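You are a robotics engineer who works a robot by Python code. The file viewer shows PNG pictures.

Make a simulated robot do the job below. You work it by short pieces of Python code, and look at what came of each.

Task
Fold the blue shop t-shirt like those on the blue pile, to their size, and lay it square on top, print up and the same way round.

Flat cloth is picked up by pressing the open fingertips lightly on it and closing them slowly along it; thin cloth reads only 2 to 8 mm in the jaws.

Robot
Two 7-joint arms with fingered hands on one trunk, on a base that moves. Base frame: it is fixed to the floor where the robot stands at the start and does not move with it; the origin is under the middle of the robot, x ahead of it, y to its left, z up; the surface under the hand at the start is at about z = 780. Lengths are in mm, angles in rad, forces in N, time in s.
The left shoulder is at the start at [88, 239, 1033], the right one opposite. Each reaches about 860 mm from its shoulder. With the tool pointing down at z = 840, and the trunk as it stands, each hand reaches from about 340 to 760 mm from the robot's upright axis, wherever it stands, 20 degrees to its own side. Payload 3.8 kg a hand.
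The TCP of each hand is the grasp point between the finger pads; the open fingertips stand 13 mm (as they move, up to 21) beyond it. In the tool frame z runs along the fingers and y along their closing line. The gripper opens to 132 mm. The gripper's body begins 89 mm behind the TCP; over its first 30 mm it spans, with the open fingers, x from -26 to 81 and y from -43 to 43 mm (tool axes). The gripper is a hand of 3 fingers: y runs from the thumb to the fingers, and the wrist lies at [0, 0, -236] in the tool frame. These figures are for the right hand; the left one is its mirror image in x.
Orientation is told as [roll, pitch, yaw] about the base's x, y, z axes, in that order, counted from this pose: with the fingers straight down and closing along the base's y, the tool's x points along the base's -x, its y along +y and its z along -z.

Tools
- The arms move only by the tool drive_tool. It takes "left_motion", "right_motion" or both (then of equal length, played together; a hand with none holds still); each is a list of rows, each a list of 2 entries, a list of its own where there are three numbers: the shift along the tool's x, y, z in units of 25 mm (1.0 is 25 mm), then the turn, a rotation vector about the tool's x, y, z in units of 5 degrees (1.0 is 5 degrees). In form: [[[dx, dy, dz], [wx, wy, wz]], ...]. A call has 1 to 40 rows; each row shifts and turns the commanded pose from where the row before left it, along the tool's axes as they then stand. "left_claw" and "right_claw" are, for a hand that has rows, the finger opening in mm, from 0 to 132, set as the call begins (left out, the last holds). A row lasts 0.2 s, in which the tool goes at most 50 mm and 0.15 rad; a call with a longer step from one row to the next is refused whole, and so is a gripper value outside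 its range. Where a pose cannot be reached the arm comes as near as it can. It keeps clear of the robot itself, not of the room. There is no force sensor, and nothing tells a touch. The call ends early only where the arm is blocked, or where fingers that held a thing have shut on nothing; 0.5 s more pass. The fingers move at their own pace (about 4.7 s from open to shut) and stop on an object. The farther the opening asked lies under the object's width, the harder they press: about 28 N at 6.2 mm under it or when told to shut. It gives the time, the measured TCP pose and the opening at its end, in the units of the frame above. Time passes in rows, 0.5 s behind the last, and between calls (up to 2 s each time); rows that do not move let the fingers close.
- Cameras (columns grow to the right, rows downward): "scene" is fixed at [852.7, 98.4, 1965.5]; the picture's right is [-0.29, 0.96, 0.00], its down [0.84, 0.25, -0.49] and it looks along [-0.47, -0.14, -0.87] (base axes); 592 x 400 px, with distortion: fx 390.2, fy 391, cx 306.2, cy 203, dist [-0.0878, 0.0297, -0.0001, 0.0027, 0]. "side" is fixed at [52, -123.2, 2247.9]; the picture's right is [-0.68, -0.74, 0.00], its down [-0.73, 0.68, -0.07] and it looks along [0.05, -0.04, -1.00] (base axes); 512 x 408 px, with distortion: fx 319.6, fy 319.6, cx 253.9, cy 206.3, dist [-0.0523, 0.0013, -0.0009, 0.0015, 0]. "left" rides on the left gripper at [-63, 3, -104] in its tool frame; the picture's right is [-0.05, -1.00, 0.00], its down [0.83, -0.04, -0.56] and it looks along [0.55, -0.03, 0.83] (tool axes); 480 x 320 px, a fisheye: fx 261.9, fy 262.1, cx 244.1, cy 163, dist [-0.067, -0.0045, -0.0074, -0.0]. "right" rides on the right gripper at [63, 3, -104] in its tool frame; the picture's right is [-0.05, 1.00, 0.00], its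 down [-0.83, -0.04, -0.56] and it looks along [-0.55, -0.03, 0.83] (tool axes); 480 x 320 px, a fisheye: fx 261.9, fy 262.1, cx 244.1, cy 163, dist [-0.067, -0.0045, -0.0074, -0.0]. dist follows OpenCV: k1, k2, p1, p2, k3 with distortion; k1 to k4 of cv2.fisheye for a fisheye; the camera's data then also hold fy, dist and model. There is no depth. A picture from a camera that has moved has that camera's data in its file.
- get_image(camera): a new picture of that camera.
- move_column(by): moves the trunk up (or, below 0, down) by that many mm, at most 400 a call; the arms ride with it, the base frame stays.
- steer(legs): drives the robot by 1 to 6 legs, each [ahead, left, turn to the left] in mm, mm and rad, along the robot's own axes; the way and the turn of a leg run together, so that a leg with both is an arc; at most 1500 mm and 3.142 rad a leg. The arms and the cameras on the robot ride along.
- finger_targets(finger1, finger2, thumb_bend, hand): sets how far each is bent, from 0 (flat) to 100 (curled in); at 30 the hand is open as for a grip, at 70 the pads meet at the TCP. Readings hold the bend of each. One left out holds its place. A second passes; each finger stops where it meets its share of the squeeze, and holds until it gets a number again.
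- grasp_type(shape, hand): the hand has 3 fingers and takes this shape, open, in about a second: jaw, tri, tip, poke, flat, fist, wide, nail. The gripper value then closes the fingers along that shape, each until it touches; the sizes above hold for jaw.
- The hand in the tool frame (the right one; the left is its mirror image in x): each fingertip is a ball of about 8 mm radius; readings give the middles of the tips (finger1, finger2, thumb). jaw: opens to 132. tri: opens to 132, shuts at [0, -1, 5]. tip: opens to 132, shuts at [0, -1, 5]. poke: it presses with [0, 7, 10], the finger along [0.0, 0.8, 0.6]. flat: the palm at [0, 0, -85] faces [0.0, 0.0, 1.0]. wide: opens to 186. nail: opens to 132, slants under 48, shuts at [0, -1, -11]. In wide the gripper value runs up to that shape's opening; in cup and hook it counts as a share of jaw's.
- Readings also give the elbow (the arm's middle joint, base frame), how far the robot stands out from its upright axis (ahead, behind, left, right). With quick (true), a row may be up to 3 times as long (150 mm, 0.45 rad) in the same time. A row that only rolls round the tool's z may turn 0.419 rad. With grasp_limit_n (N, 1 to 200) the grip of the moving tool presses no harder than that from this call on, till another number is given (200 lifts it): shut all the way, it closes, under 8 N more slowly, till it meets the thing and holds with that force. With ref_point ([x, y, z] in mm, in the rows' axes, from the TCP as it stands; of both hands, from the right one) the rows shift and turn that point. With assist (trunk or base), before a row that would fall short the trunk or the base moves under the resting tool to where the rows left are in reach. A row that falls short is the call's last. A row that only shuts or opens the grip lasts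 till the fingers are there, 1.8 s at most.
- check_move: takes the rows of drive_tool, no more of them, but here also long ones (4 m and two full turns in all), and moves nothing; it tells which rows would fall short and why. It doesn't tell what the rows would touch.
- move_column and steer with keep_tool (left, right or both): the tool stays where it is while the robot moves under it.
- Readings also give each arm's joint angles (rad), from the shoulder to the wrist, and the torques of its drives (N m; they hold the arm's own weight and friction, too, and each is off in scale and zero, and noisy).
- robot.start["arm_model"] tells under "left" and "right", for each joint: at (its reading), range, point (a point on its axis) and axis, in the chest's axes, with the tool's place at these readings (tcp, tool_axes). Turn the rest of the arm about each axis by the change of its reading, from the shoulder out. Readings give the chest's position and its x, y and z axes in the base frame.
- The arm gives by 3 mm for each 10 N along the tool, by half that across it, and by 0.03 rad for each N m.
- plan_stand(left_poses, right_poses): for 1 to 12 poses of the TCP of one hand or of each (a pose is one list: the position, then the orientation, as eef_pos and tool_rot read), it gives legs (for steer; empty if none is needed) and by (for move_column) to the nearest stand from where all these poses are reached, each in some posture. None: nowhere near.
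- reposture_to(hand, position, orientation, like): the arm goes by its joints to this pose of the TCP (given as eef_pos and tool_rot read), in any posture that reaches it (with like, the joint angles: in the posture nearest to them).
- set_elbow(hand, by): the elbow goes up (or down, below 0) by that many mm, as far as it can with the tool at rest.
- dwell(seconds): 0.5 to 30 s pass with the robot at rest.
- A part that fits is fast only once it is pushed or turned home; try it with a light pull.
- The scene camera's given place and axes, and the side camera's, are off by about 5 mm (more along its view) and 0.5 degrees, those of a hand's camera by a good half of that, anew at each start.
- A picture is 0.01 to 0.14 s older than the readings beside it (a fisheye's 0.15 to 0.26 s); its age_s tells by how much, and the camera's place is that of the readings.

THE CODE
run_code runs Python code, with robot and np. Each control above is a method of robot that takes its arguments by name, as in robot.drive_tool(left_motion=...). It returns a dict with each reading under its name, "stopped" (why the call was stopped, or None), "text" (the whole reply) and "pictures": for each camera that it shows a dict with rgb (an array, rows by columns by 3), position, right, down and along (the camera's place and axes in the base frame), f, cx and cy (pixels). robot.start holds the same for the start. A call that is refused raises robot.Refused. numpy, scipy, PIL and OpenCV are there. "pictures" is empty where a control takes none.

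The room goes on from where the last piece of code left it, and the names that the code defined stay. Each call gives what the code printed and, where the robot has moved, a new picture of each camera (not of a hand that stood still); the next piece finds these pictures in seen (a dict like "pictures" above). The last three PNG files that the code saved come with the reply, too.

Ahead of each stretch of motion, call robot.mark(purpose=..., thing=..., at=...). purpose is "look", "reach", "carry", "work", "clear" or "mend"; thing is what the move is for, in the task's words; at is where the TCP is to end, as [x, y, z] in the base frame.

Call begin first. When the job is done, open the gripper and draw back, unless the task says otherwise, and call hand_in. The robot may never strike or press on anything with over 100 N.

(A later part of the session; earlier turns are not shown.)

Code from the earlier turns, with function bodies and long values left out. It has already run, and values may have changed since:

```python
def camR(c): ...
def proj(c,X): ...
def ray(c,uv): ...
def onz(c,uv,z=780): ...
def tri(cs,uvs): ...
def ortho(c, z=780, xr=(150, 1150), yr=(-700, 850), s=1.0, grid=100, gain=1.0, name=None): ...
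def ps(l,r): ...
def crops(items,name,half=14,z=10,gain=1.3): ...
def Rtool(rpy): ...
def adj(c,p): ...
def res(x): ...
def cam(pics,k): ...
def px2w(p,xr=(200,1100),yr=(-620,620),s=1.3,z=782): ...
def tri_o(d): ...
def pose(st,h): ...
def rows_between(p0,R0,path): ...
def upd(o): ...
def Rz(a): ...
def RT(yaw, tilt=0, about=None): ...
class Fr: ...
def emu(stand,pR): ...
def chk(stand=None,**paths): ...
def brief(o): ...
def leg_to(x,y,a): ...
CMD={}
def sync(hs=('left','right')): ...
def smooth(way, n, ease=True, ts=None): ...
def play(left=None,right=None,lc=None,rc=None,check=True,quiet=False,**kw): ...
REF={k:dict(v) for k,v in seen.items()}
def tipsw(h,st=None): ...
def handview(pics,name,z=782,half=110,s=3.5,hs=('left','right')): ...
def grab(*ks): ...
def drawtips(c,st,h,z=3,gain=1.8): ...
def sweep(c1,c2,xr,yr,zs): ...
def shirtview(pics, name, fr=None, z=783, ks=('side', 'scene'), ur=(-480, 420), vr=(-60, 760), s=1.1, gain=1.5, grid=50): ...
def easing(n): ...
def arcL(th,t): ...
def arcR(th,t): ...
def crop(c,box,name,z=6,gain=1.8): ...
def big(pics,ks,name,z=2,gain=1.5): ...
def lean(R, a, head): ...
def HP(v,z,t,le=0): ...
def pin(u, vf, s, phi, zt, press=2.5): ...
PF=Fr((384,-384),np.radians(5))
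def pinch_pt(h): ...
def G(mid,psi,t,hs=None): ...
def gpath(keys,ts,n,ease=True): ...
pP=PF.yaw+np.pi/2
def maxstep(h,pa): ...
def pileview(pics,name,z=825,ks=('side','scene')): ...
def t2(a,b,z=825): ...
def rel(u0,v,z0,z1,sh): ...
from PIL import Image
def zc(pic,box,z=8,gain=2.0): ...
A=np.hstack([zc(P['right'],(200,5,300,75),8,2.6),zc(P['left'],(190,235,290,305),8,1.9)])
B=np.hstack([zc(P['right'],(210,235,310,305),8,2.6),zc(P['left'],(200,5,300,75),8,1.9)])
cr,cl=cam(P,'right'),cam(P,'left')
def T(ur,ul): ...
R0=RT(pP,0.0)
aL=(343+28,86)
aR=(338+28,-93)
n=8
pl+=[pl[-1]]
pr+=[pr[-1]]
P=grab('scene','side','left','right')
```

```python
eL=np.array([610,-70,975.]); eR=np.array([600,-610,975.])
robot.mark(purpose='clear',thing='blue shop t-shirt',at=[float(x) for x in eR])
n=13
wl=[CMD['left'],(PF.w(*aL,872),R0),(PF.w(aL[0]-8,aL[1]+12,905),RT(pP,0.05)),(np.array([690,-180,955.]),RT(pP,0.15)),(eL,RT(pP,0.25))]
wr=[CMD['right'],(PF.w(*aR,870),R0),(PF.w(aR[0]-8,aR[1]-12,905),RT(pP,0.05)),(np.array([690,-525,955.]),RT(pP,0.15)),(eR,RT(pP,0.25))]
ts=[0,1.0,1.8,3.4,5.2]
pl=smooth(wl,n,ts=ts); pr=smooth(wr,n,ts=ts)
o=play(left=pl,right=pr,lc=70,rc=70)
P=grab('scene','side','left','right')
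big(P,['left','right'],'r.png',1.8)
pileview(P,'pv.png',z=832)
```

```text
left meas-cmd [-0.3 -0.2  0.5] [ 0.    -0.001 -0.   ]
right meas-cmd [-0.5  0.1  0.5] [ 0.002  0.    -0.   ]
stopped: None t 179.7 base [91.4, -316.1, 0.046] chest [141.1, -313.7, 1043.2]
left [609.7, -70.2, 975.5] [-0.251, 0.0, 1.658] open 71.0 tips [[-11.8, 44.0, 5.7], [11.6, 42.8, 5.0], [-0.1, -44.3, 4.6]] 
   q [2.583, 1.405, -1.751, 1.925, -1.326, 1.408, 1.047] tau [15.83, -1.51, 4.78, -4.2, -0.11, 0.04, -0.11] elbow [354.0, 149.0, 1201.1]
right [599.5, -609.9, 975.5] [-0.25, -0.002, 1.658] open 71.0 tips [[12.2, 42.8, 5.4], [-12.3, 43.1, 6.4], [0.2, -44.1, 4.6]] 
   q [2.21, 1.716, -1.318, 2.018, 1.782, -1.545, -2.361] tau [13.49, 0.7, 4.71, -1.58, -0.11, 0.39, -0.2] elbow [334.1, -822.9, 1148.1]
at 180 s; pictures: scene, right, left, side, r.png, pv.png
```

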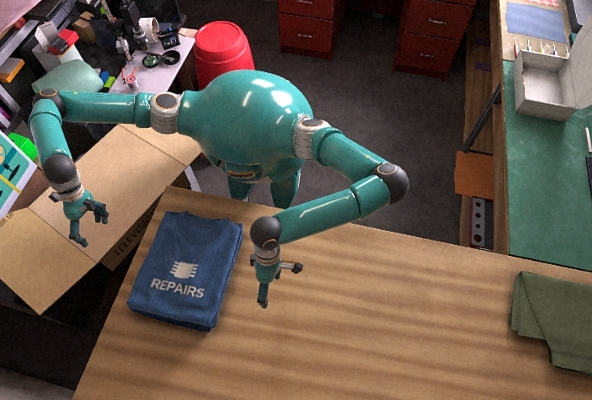

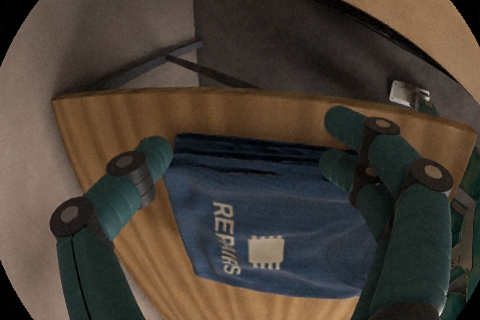

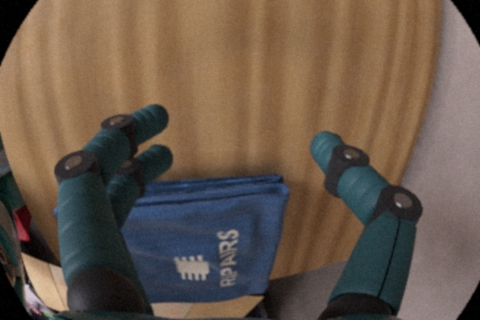

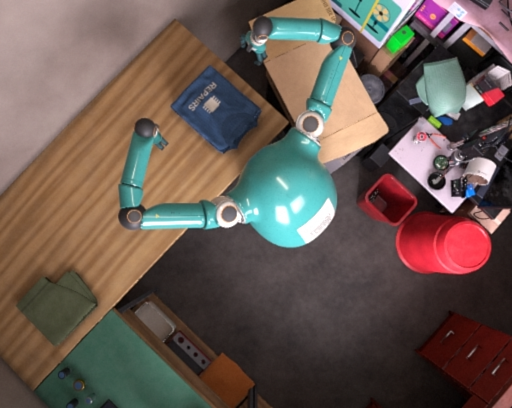

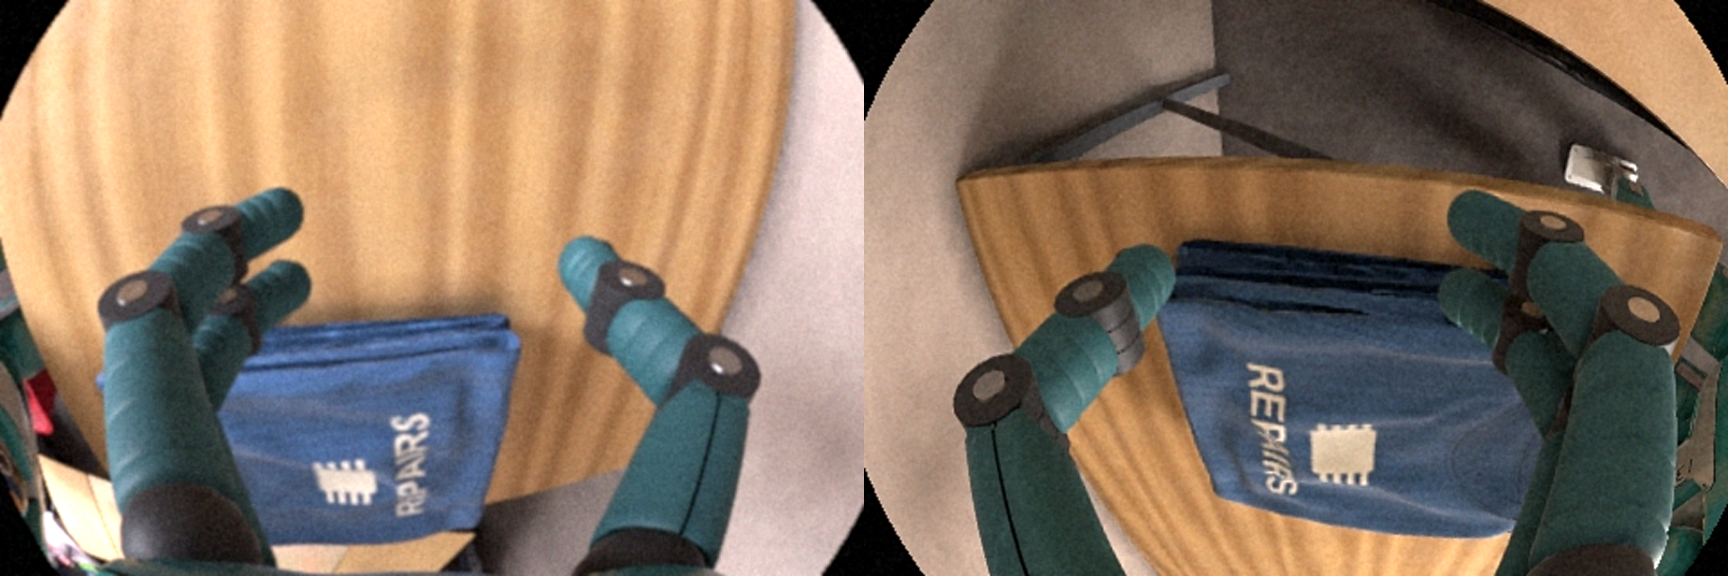

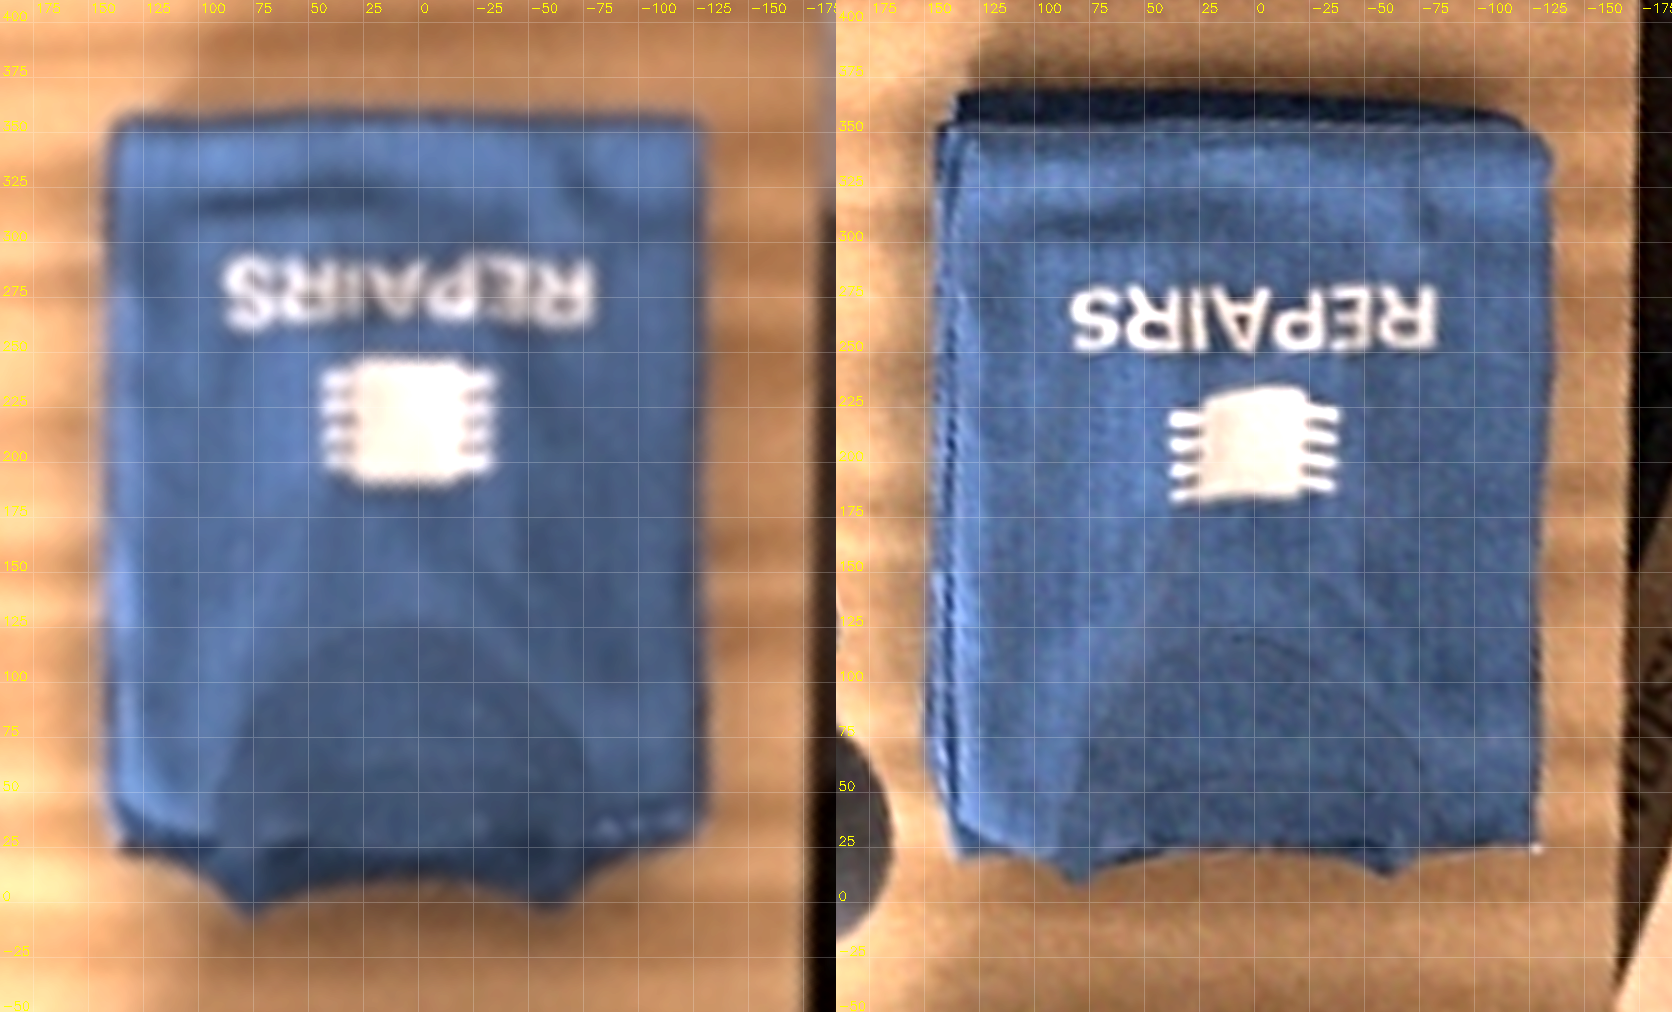

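```python
shirtview(P,'n1.png',fr=PF,ur=(-30,130),vr=(-160,160),s=2.6,z=840,gain=2.3,grid=10,ks=('side','scene'))
S0=robot.start['pictures']
ims=[]
for k in ('scene','side'):
    a=S0[k]['rgb']; b=P[k]['rgb']
    ims.append(np.hstack([a,b]))
W=max(i.shape[1] for i in ims)
out=np.vstack([np.pad(i,((0,0),(0,W-i.shape[1]),(0,0))) for i in ims])
Image.fromarray(out).resize((int(W*1.45),int(out.shape[0]*1.45)),Image.BICUBIC).save('cmp.png')
A=np.hstack([zc(P['scene'],(115,195,255,345),6,1.7),zc(REF['scene'],(115,195,255,345),6,1.7)])
Image.fromarray(A).save('c.png')
```

```text
at 180 s; pictures: n1.png, cmp.png, c.png
```

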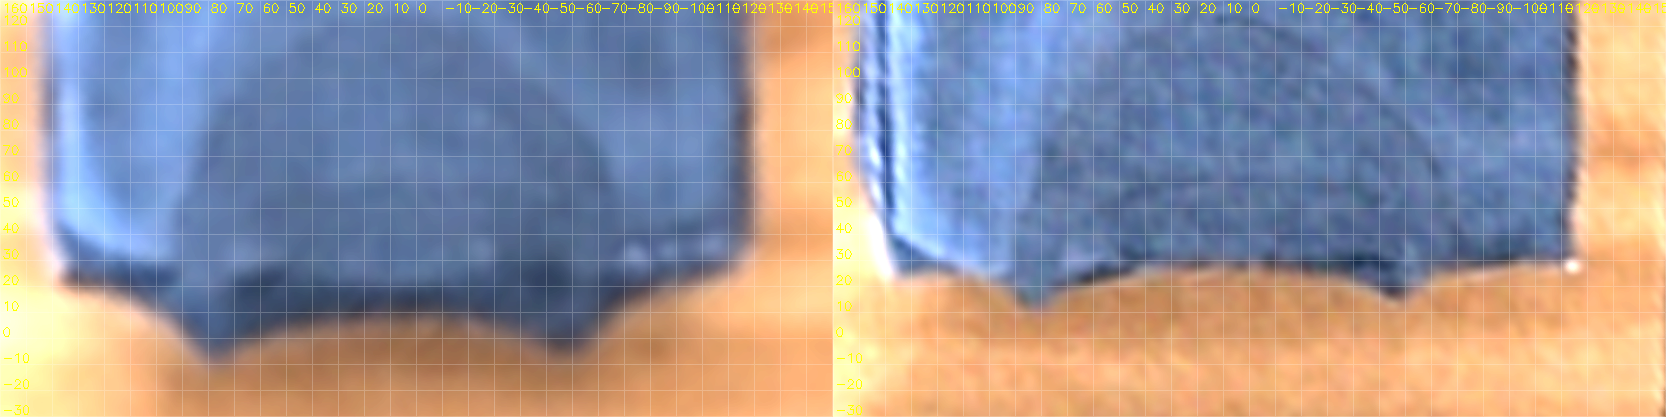

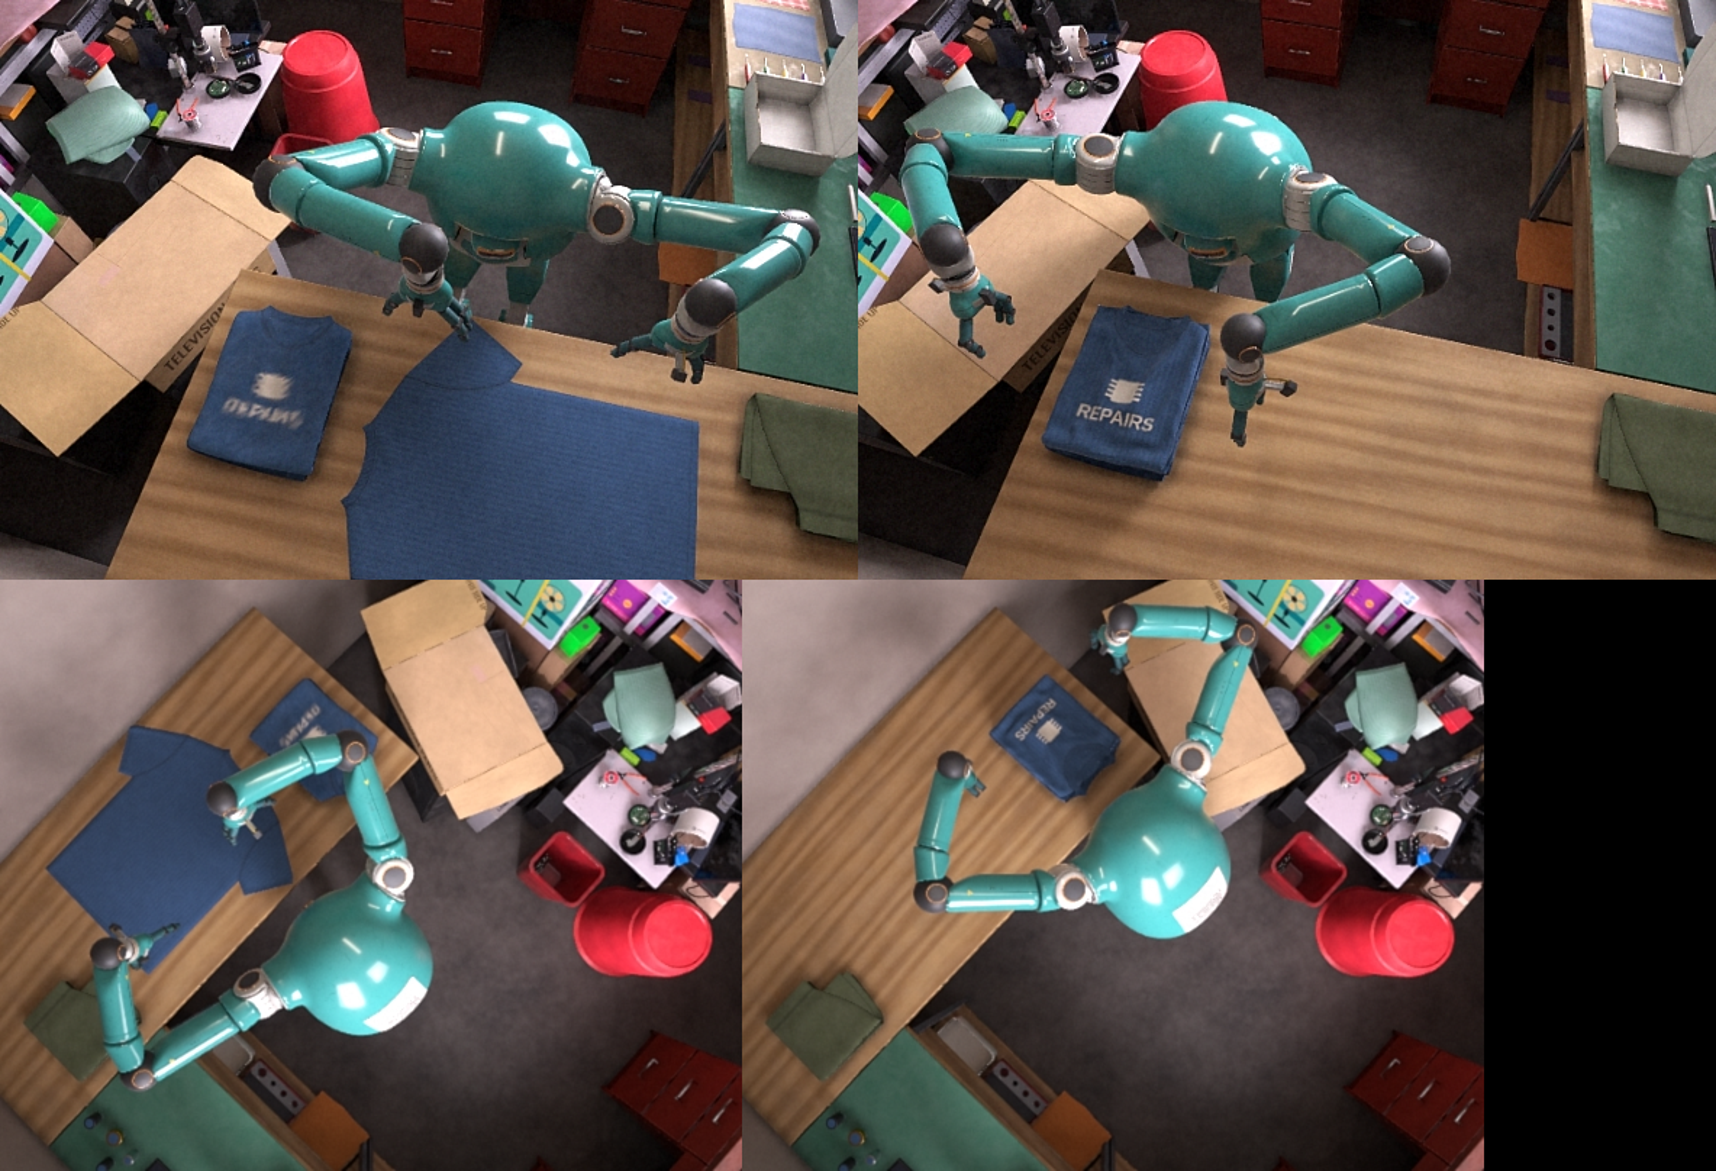

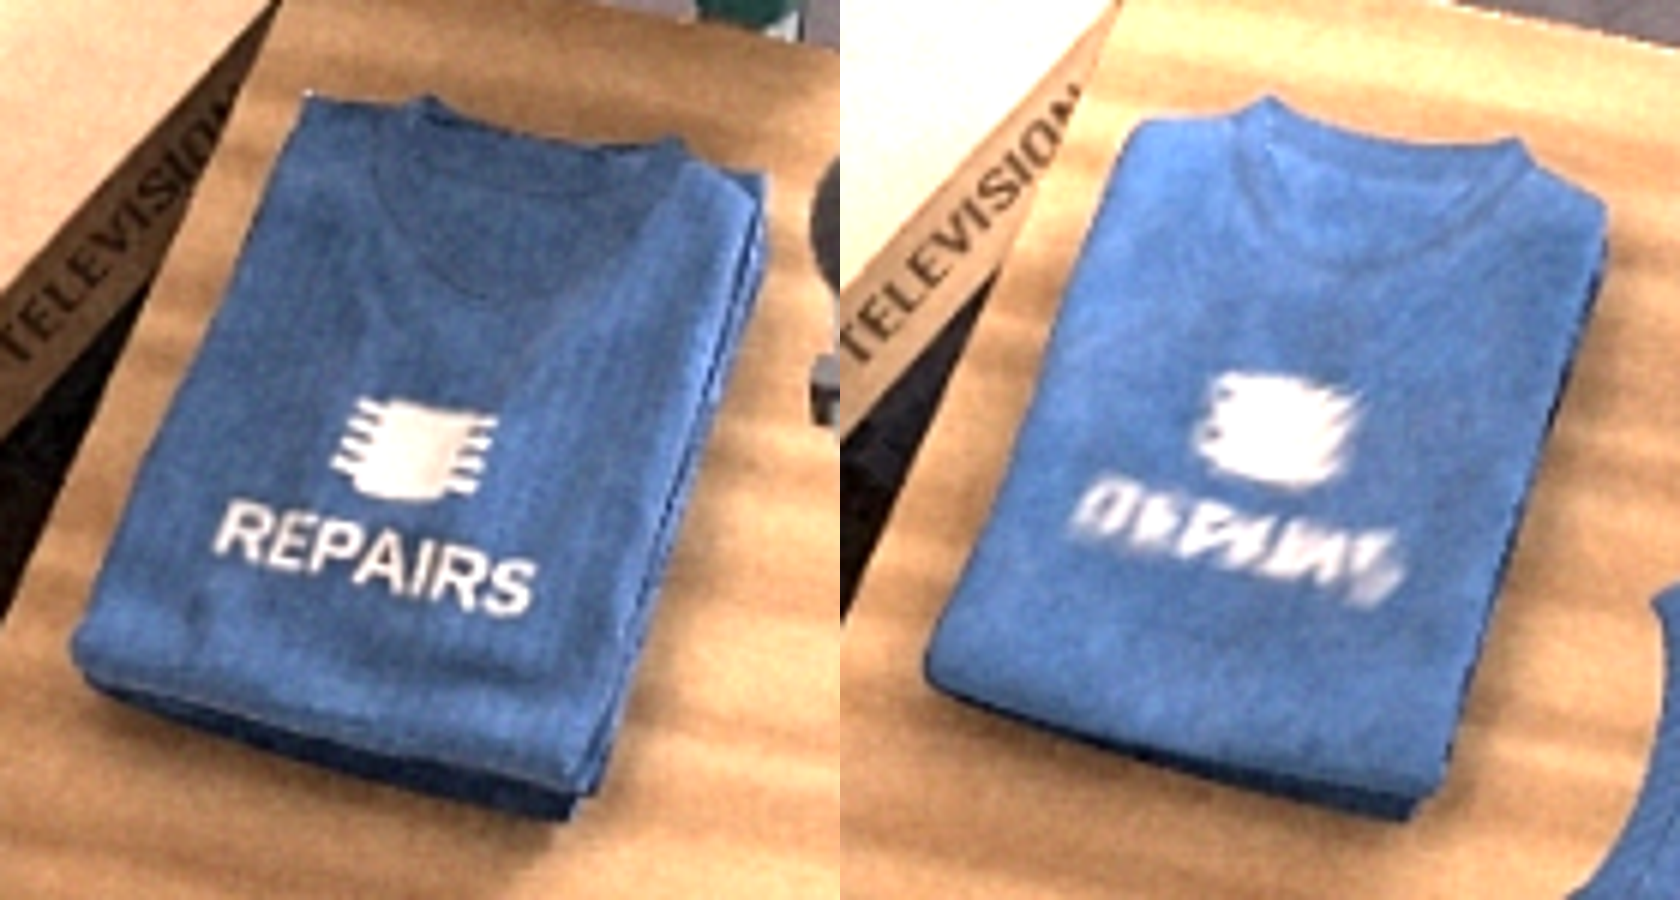

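Request:
hand_in()

```text
Handed in.
```

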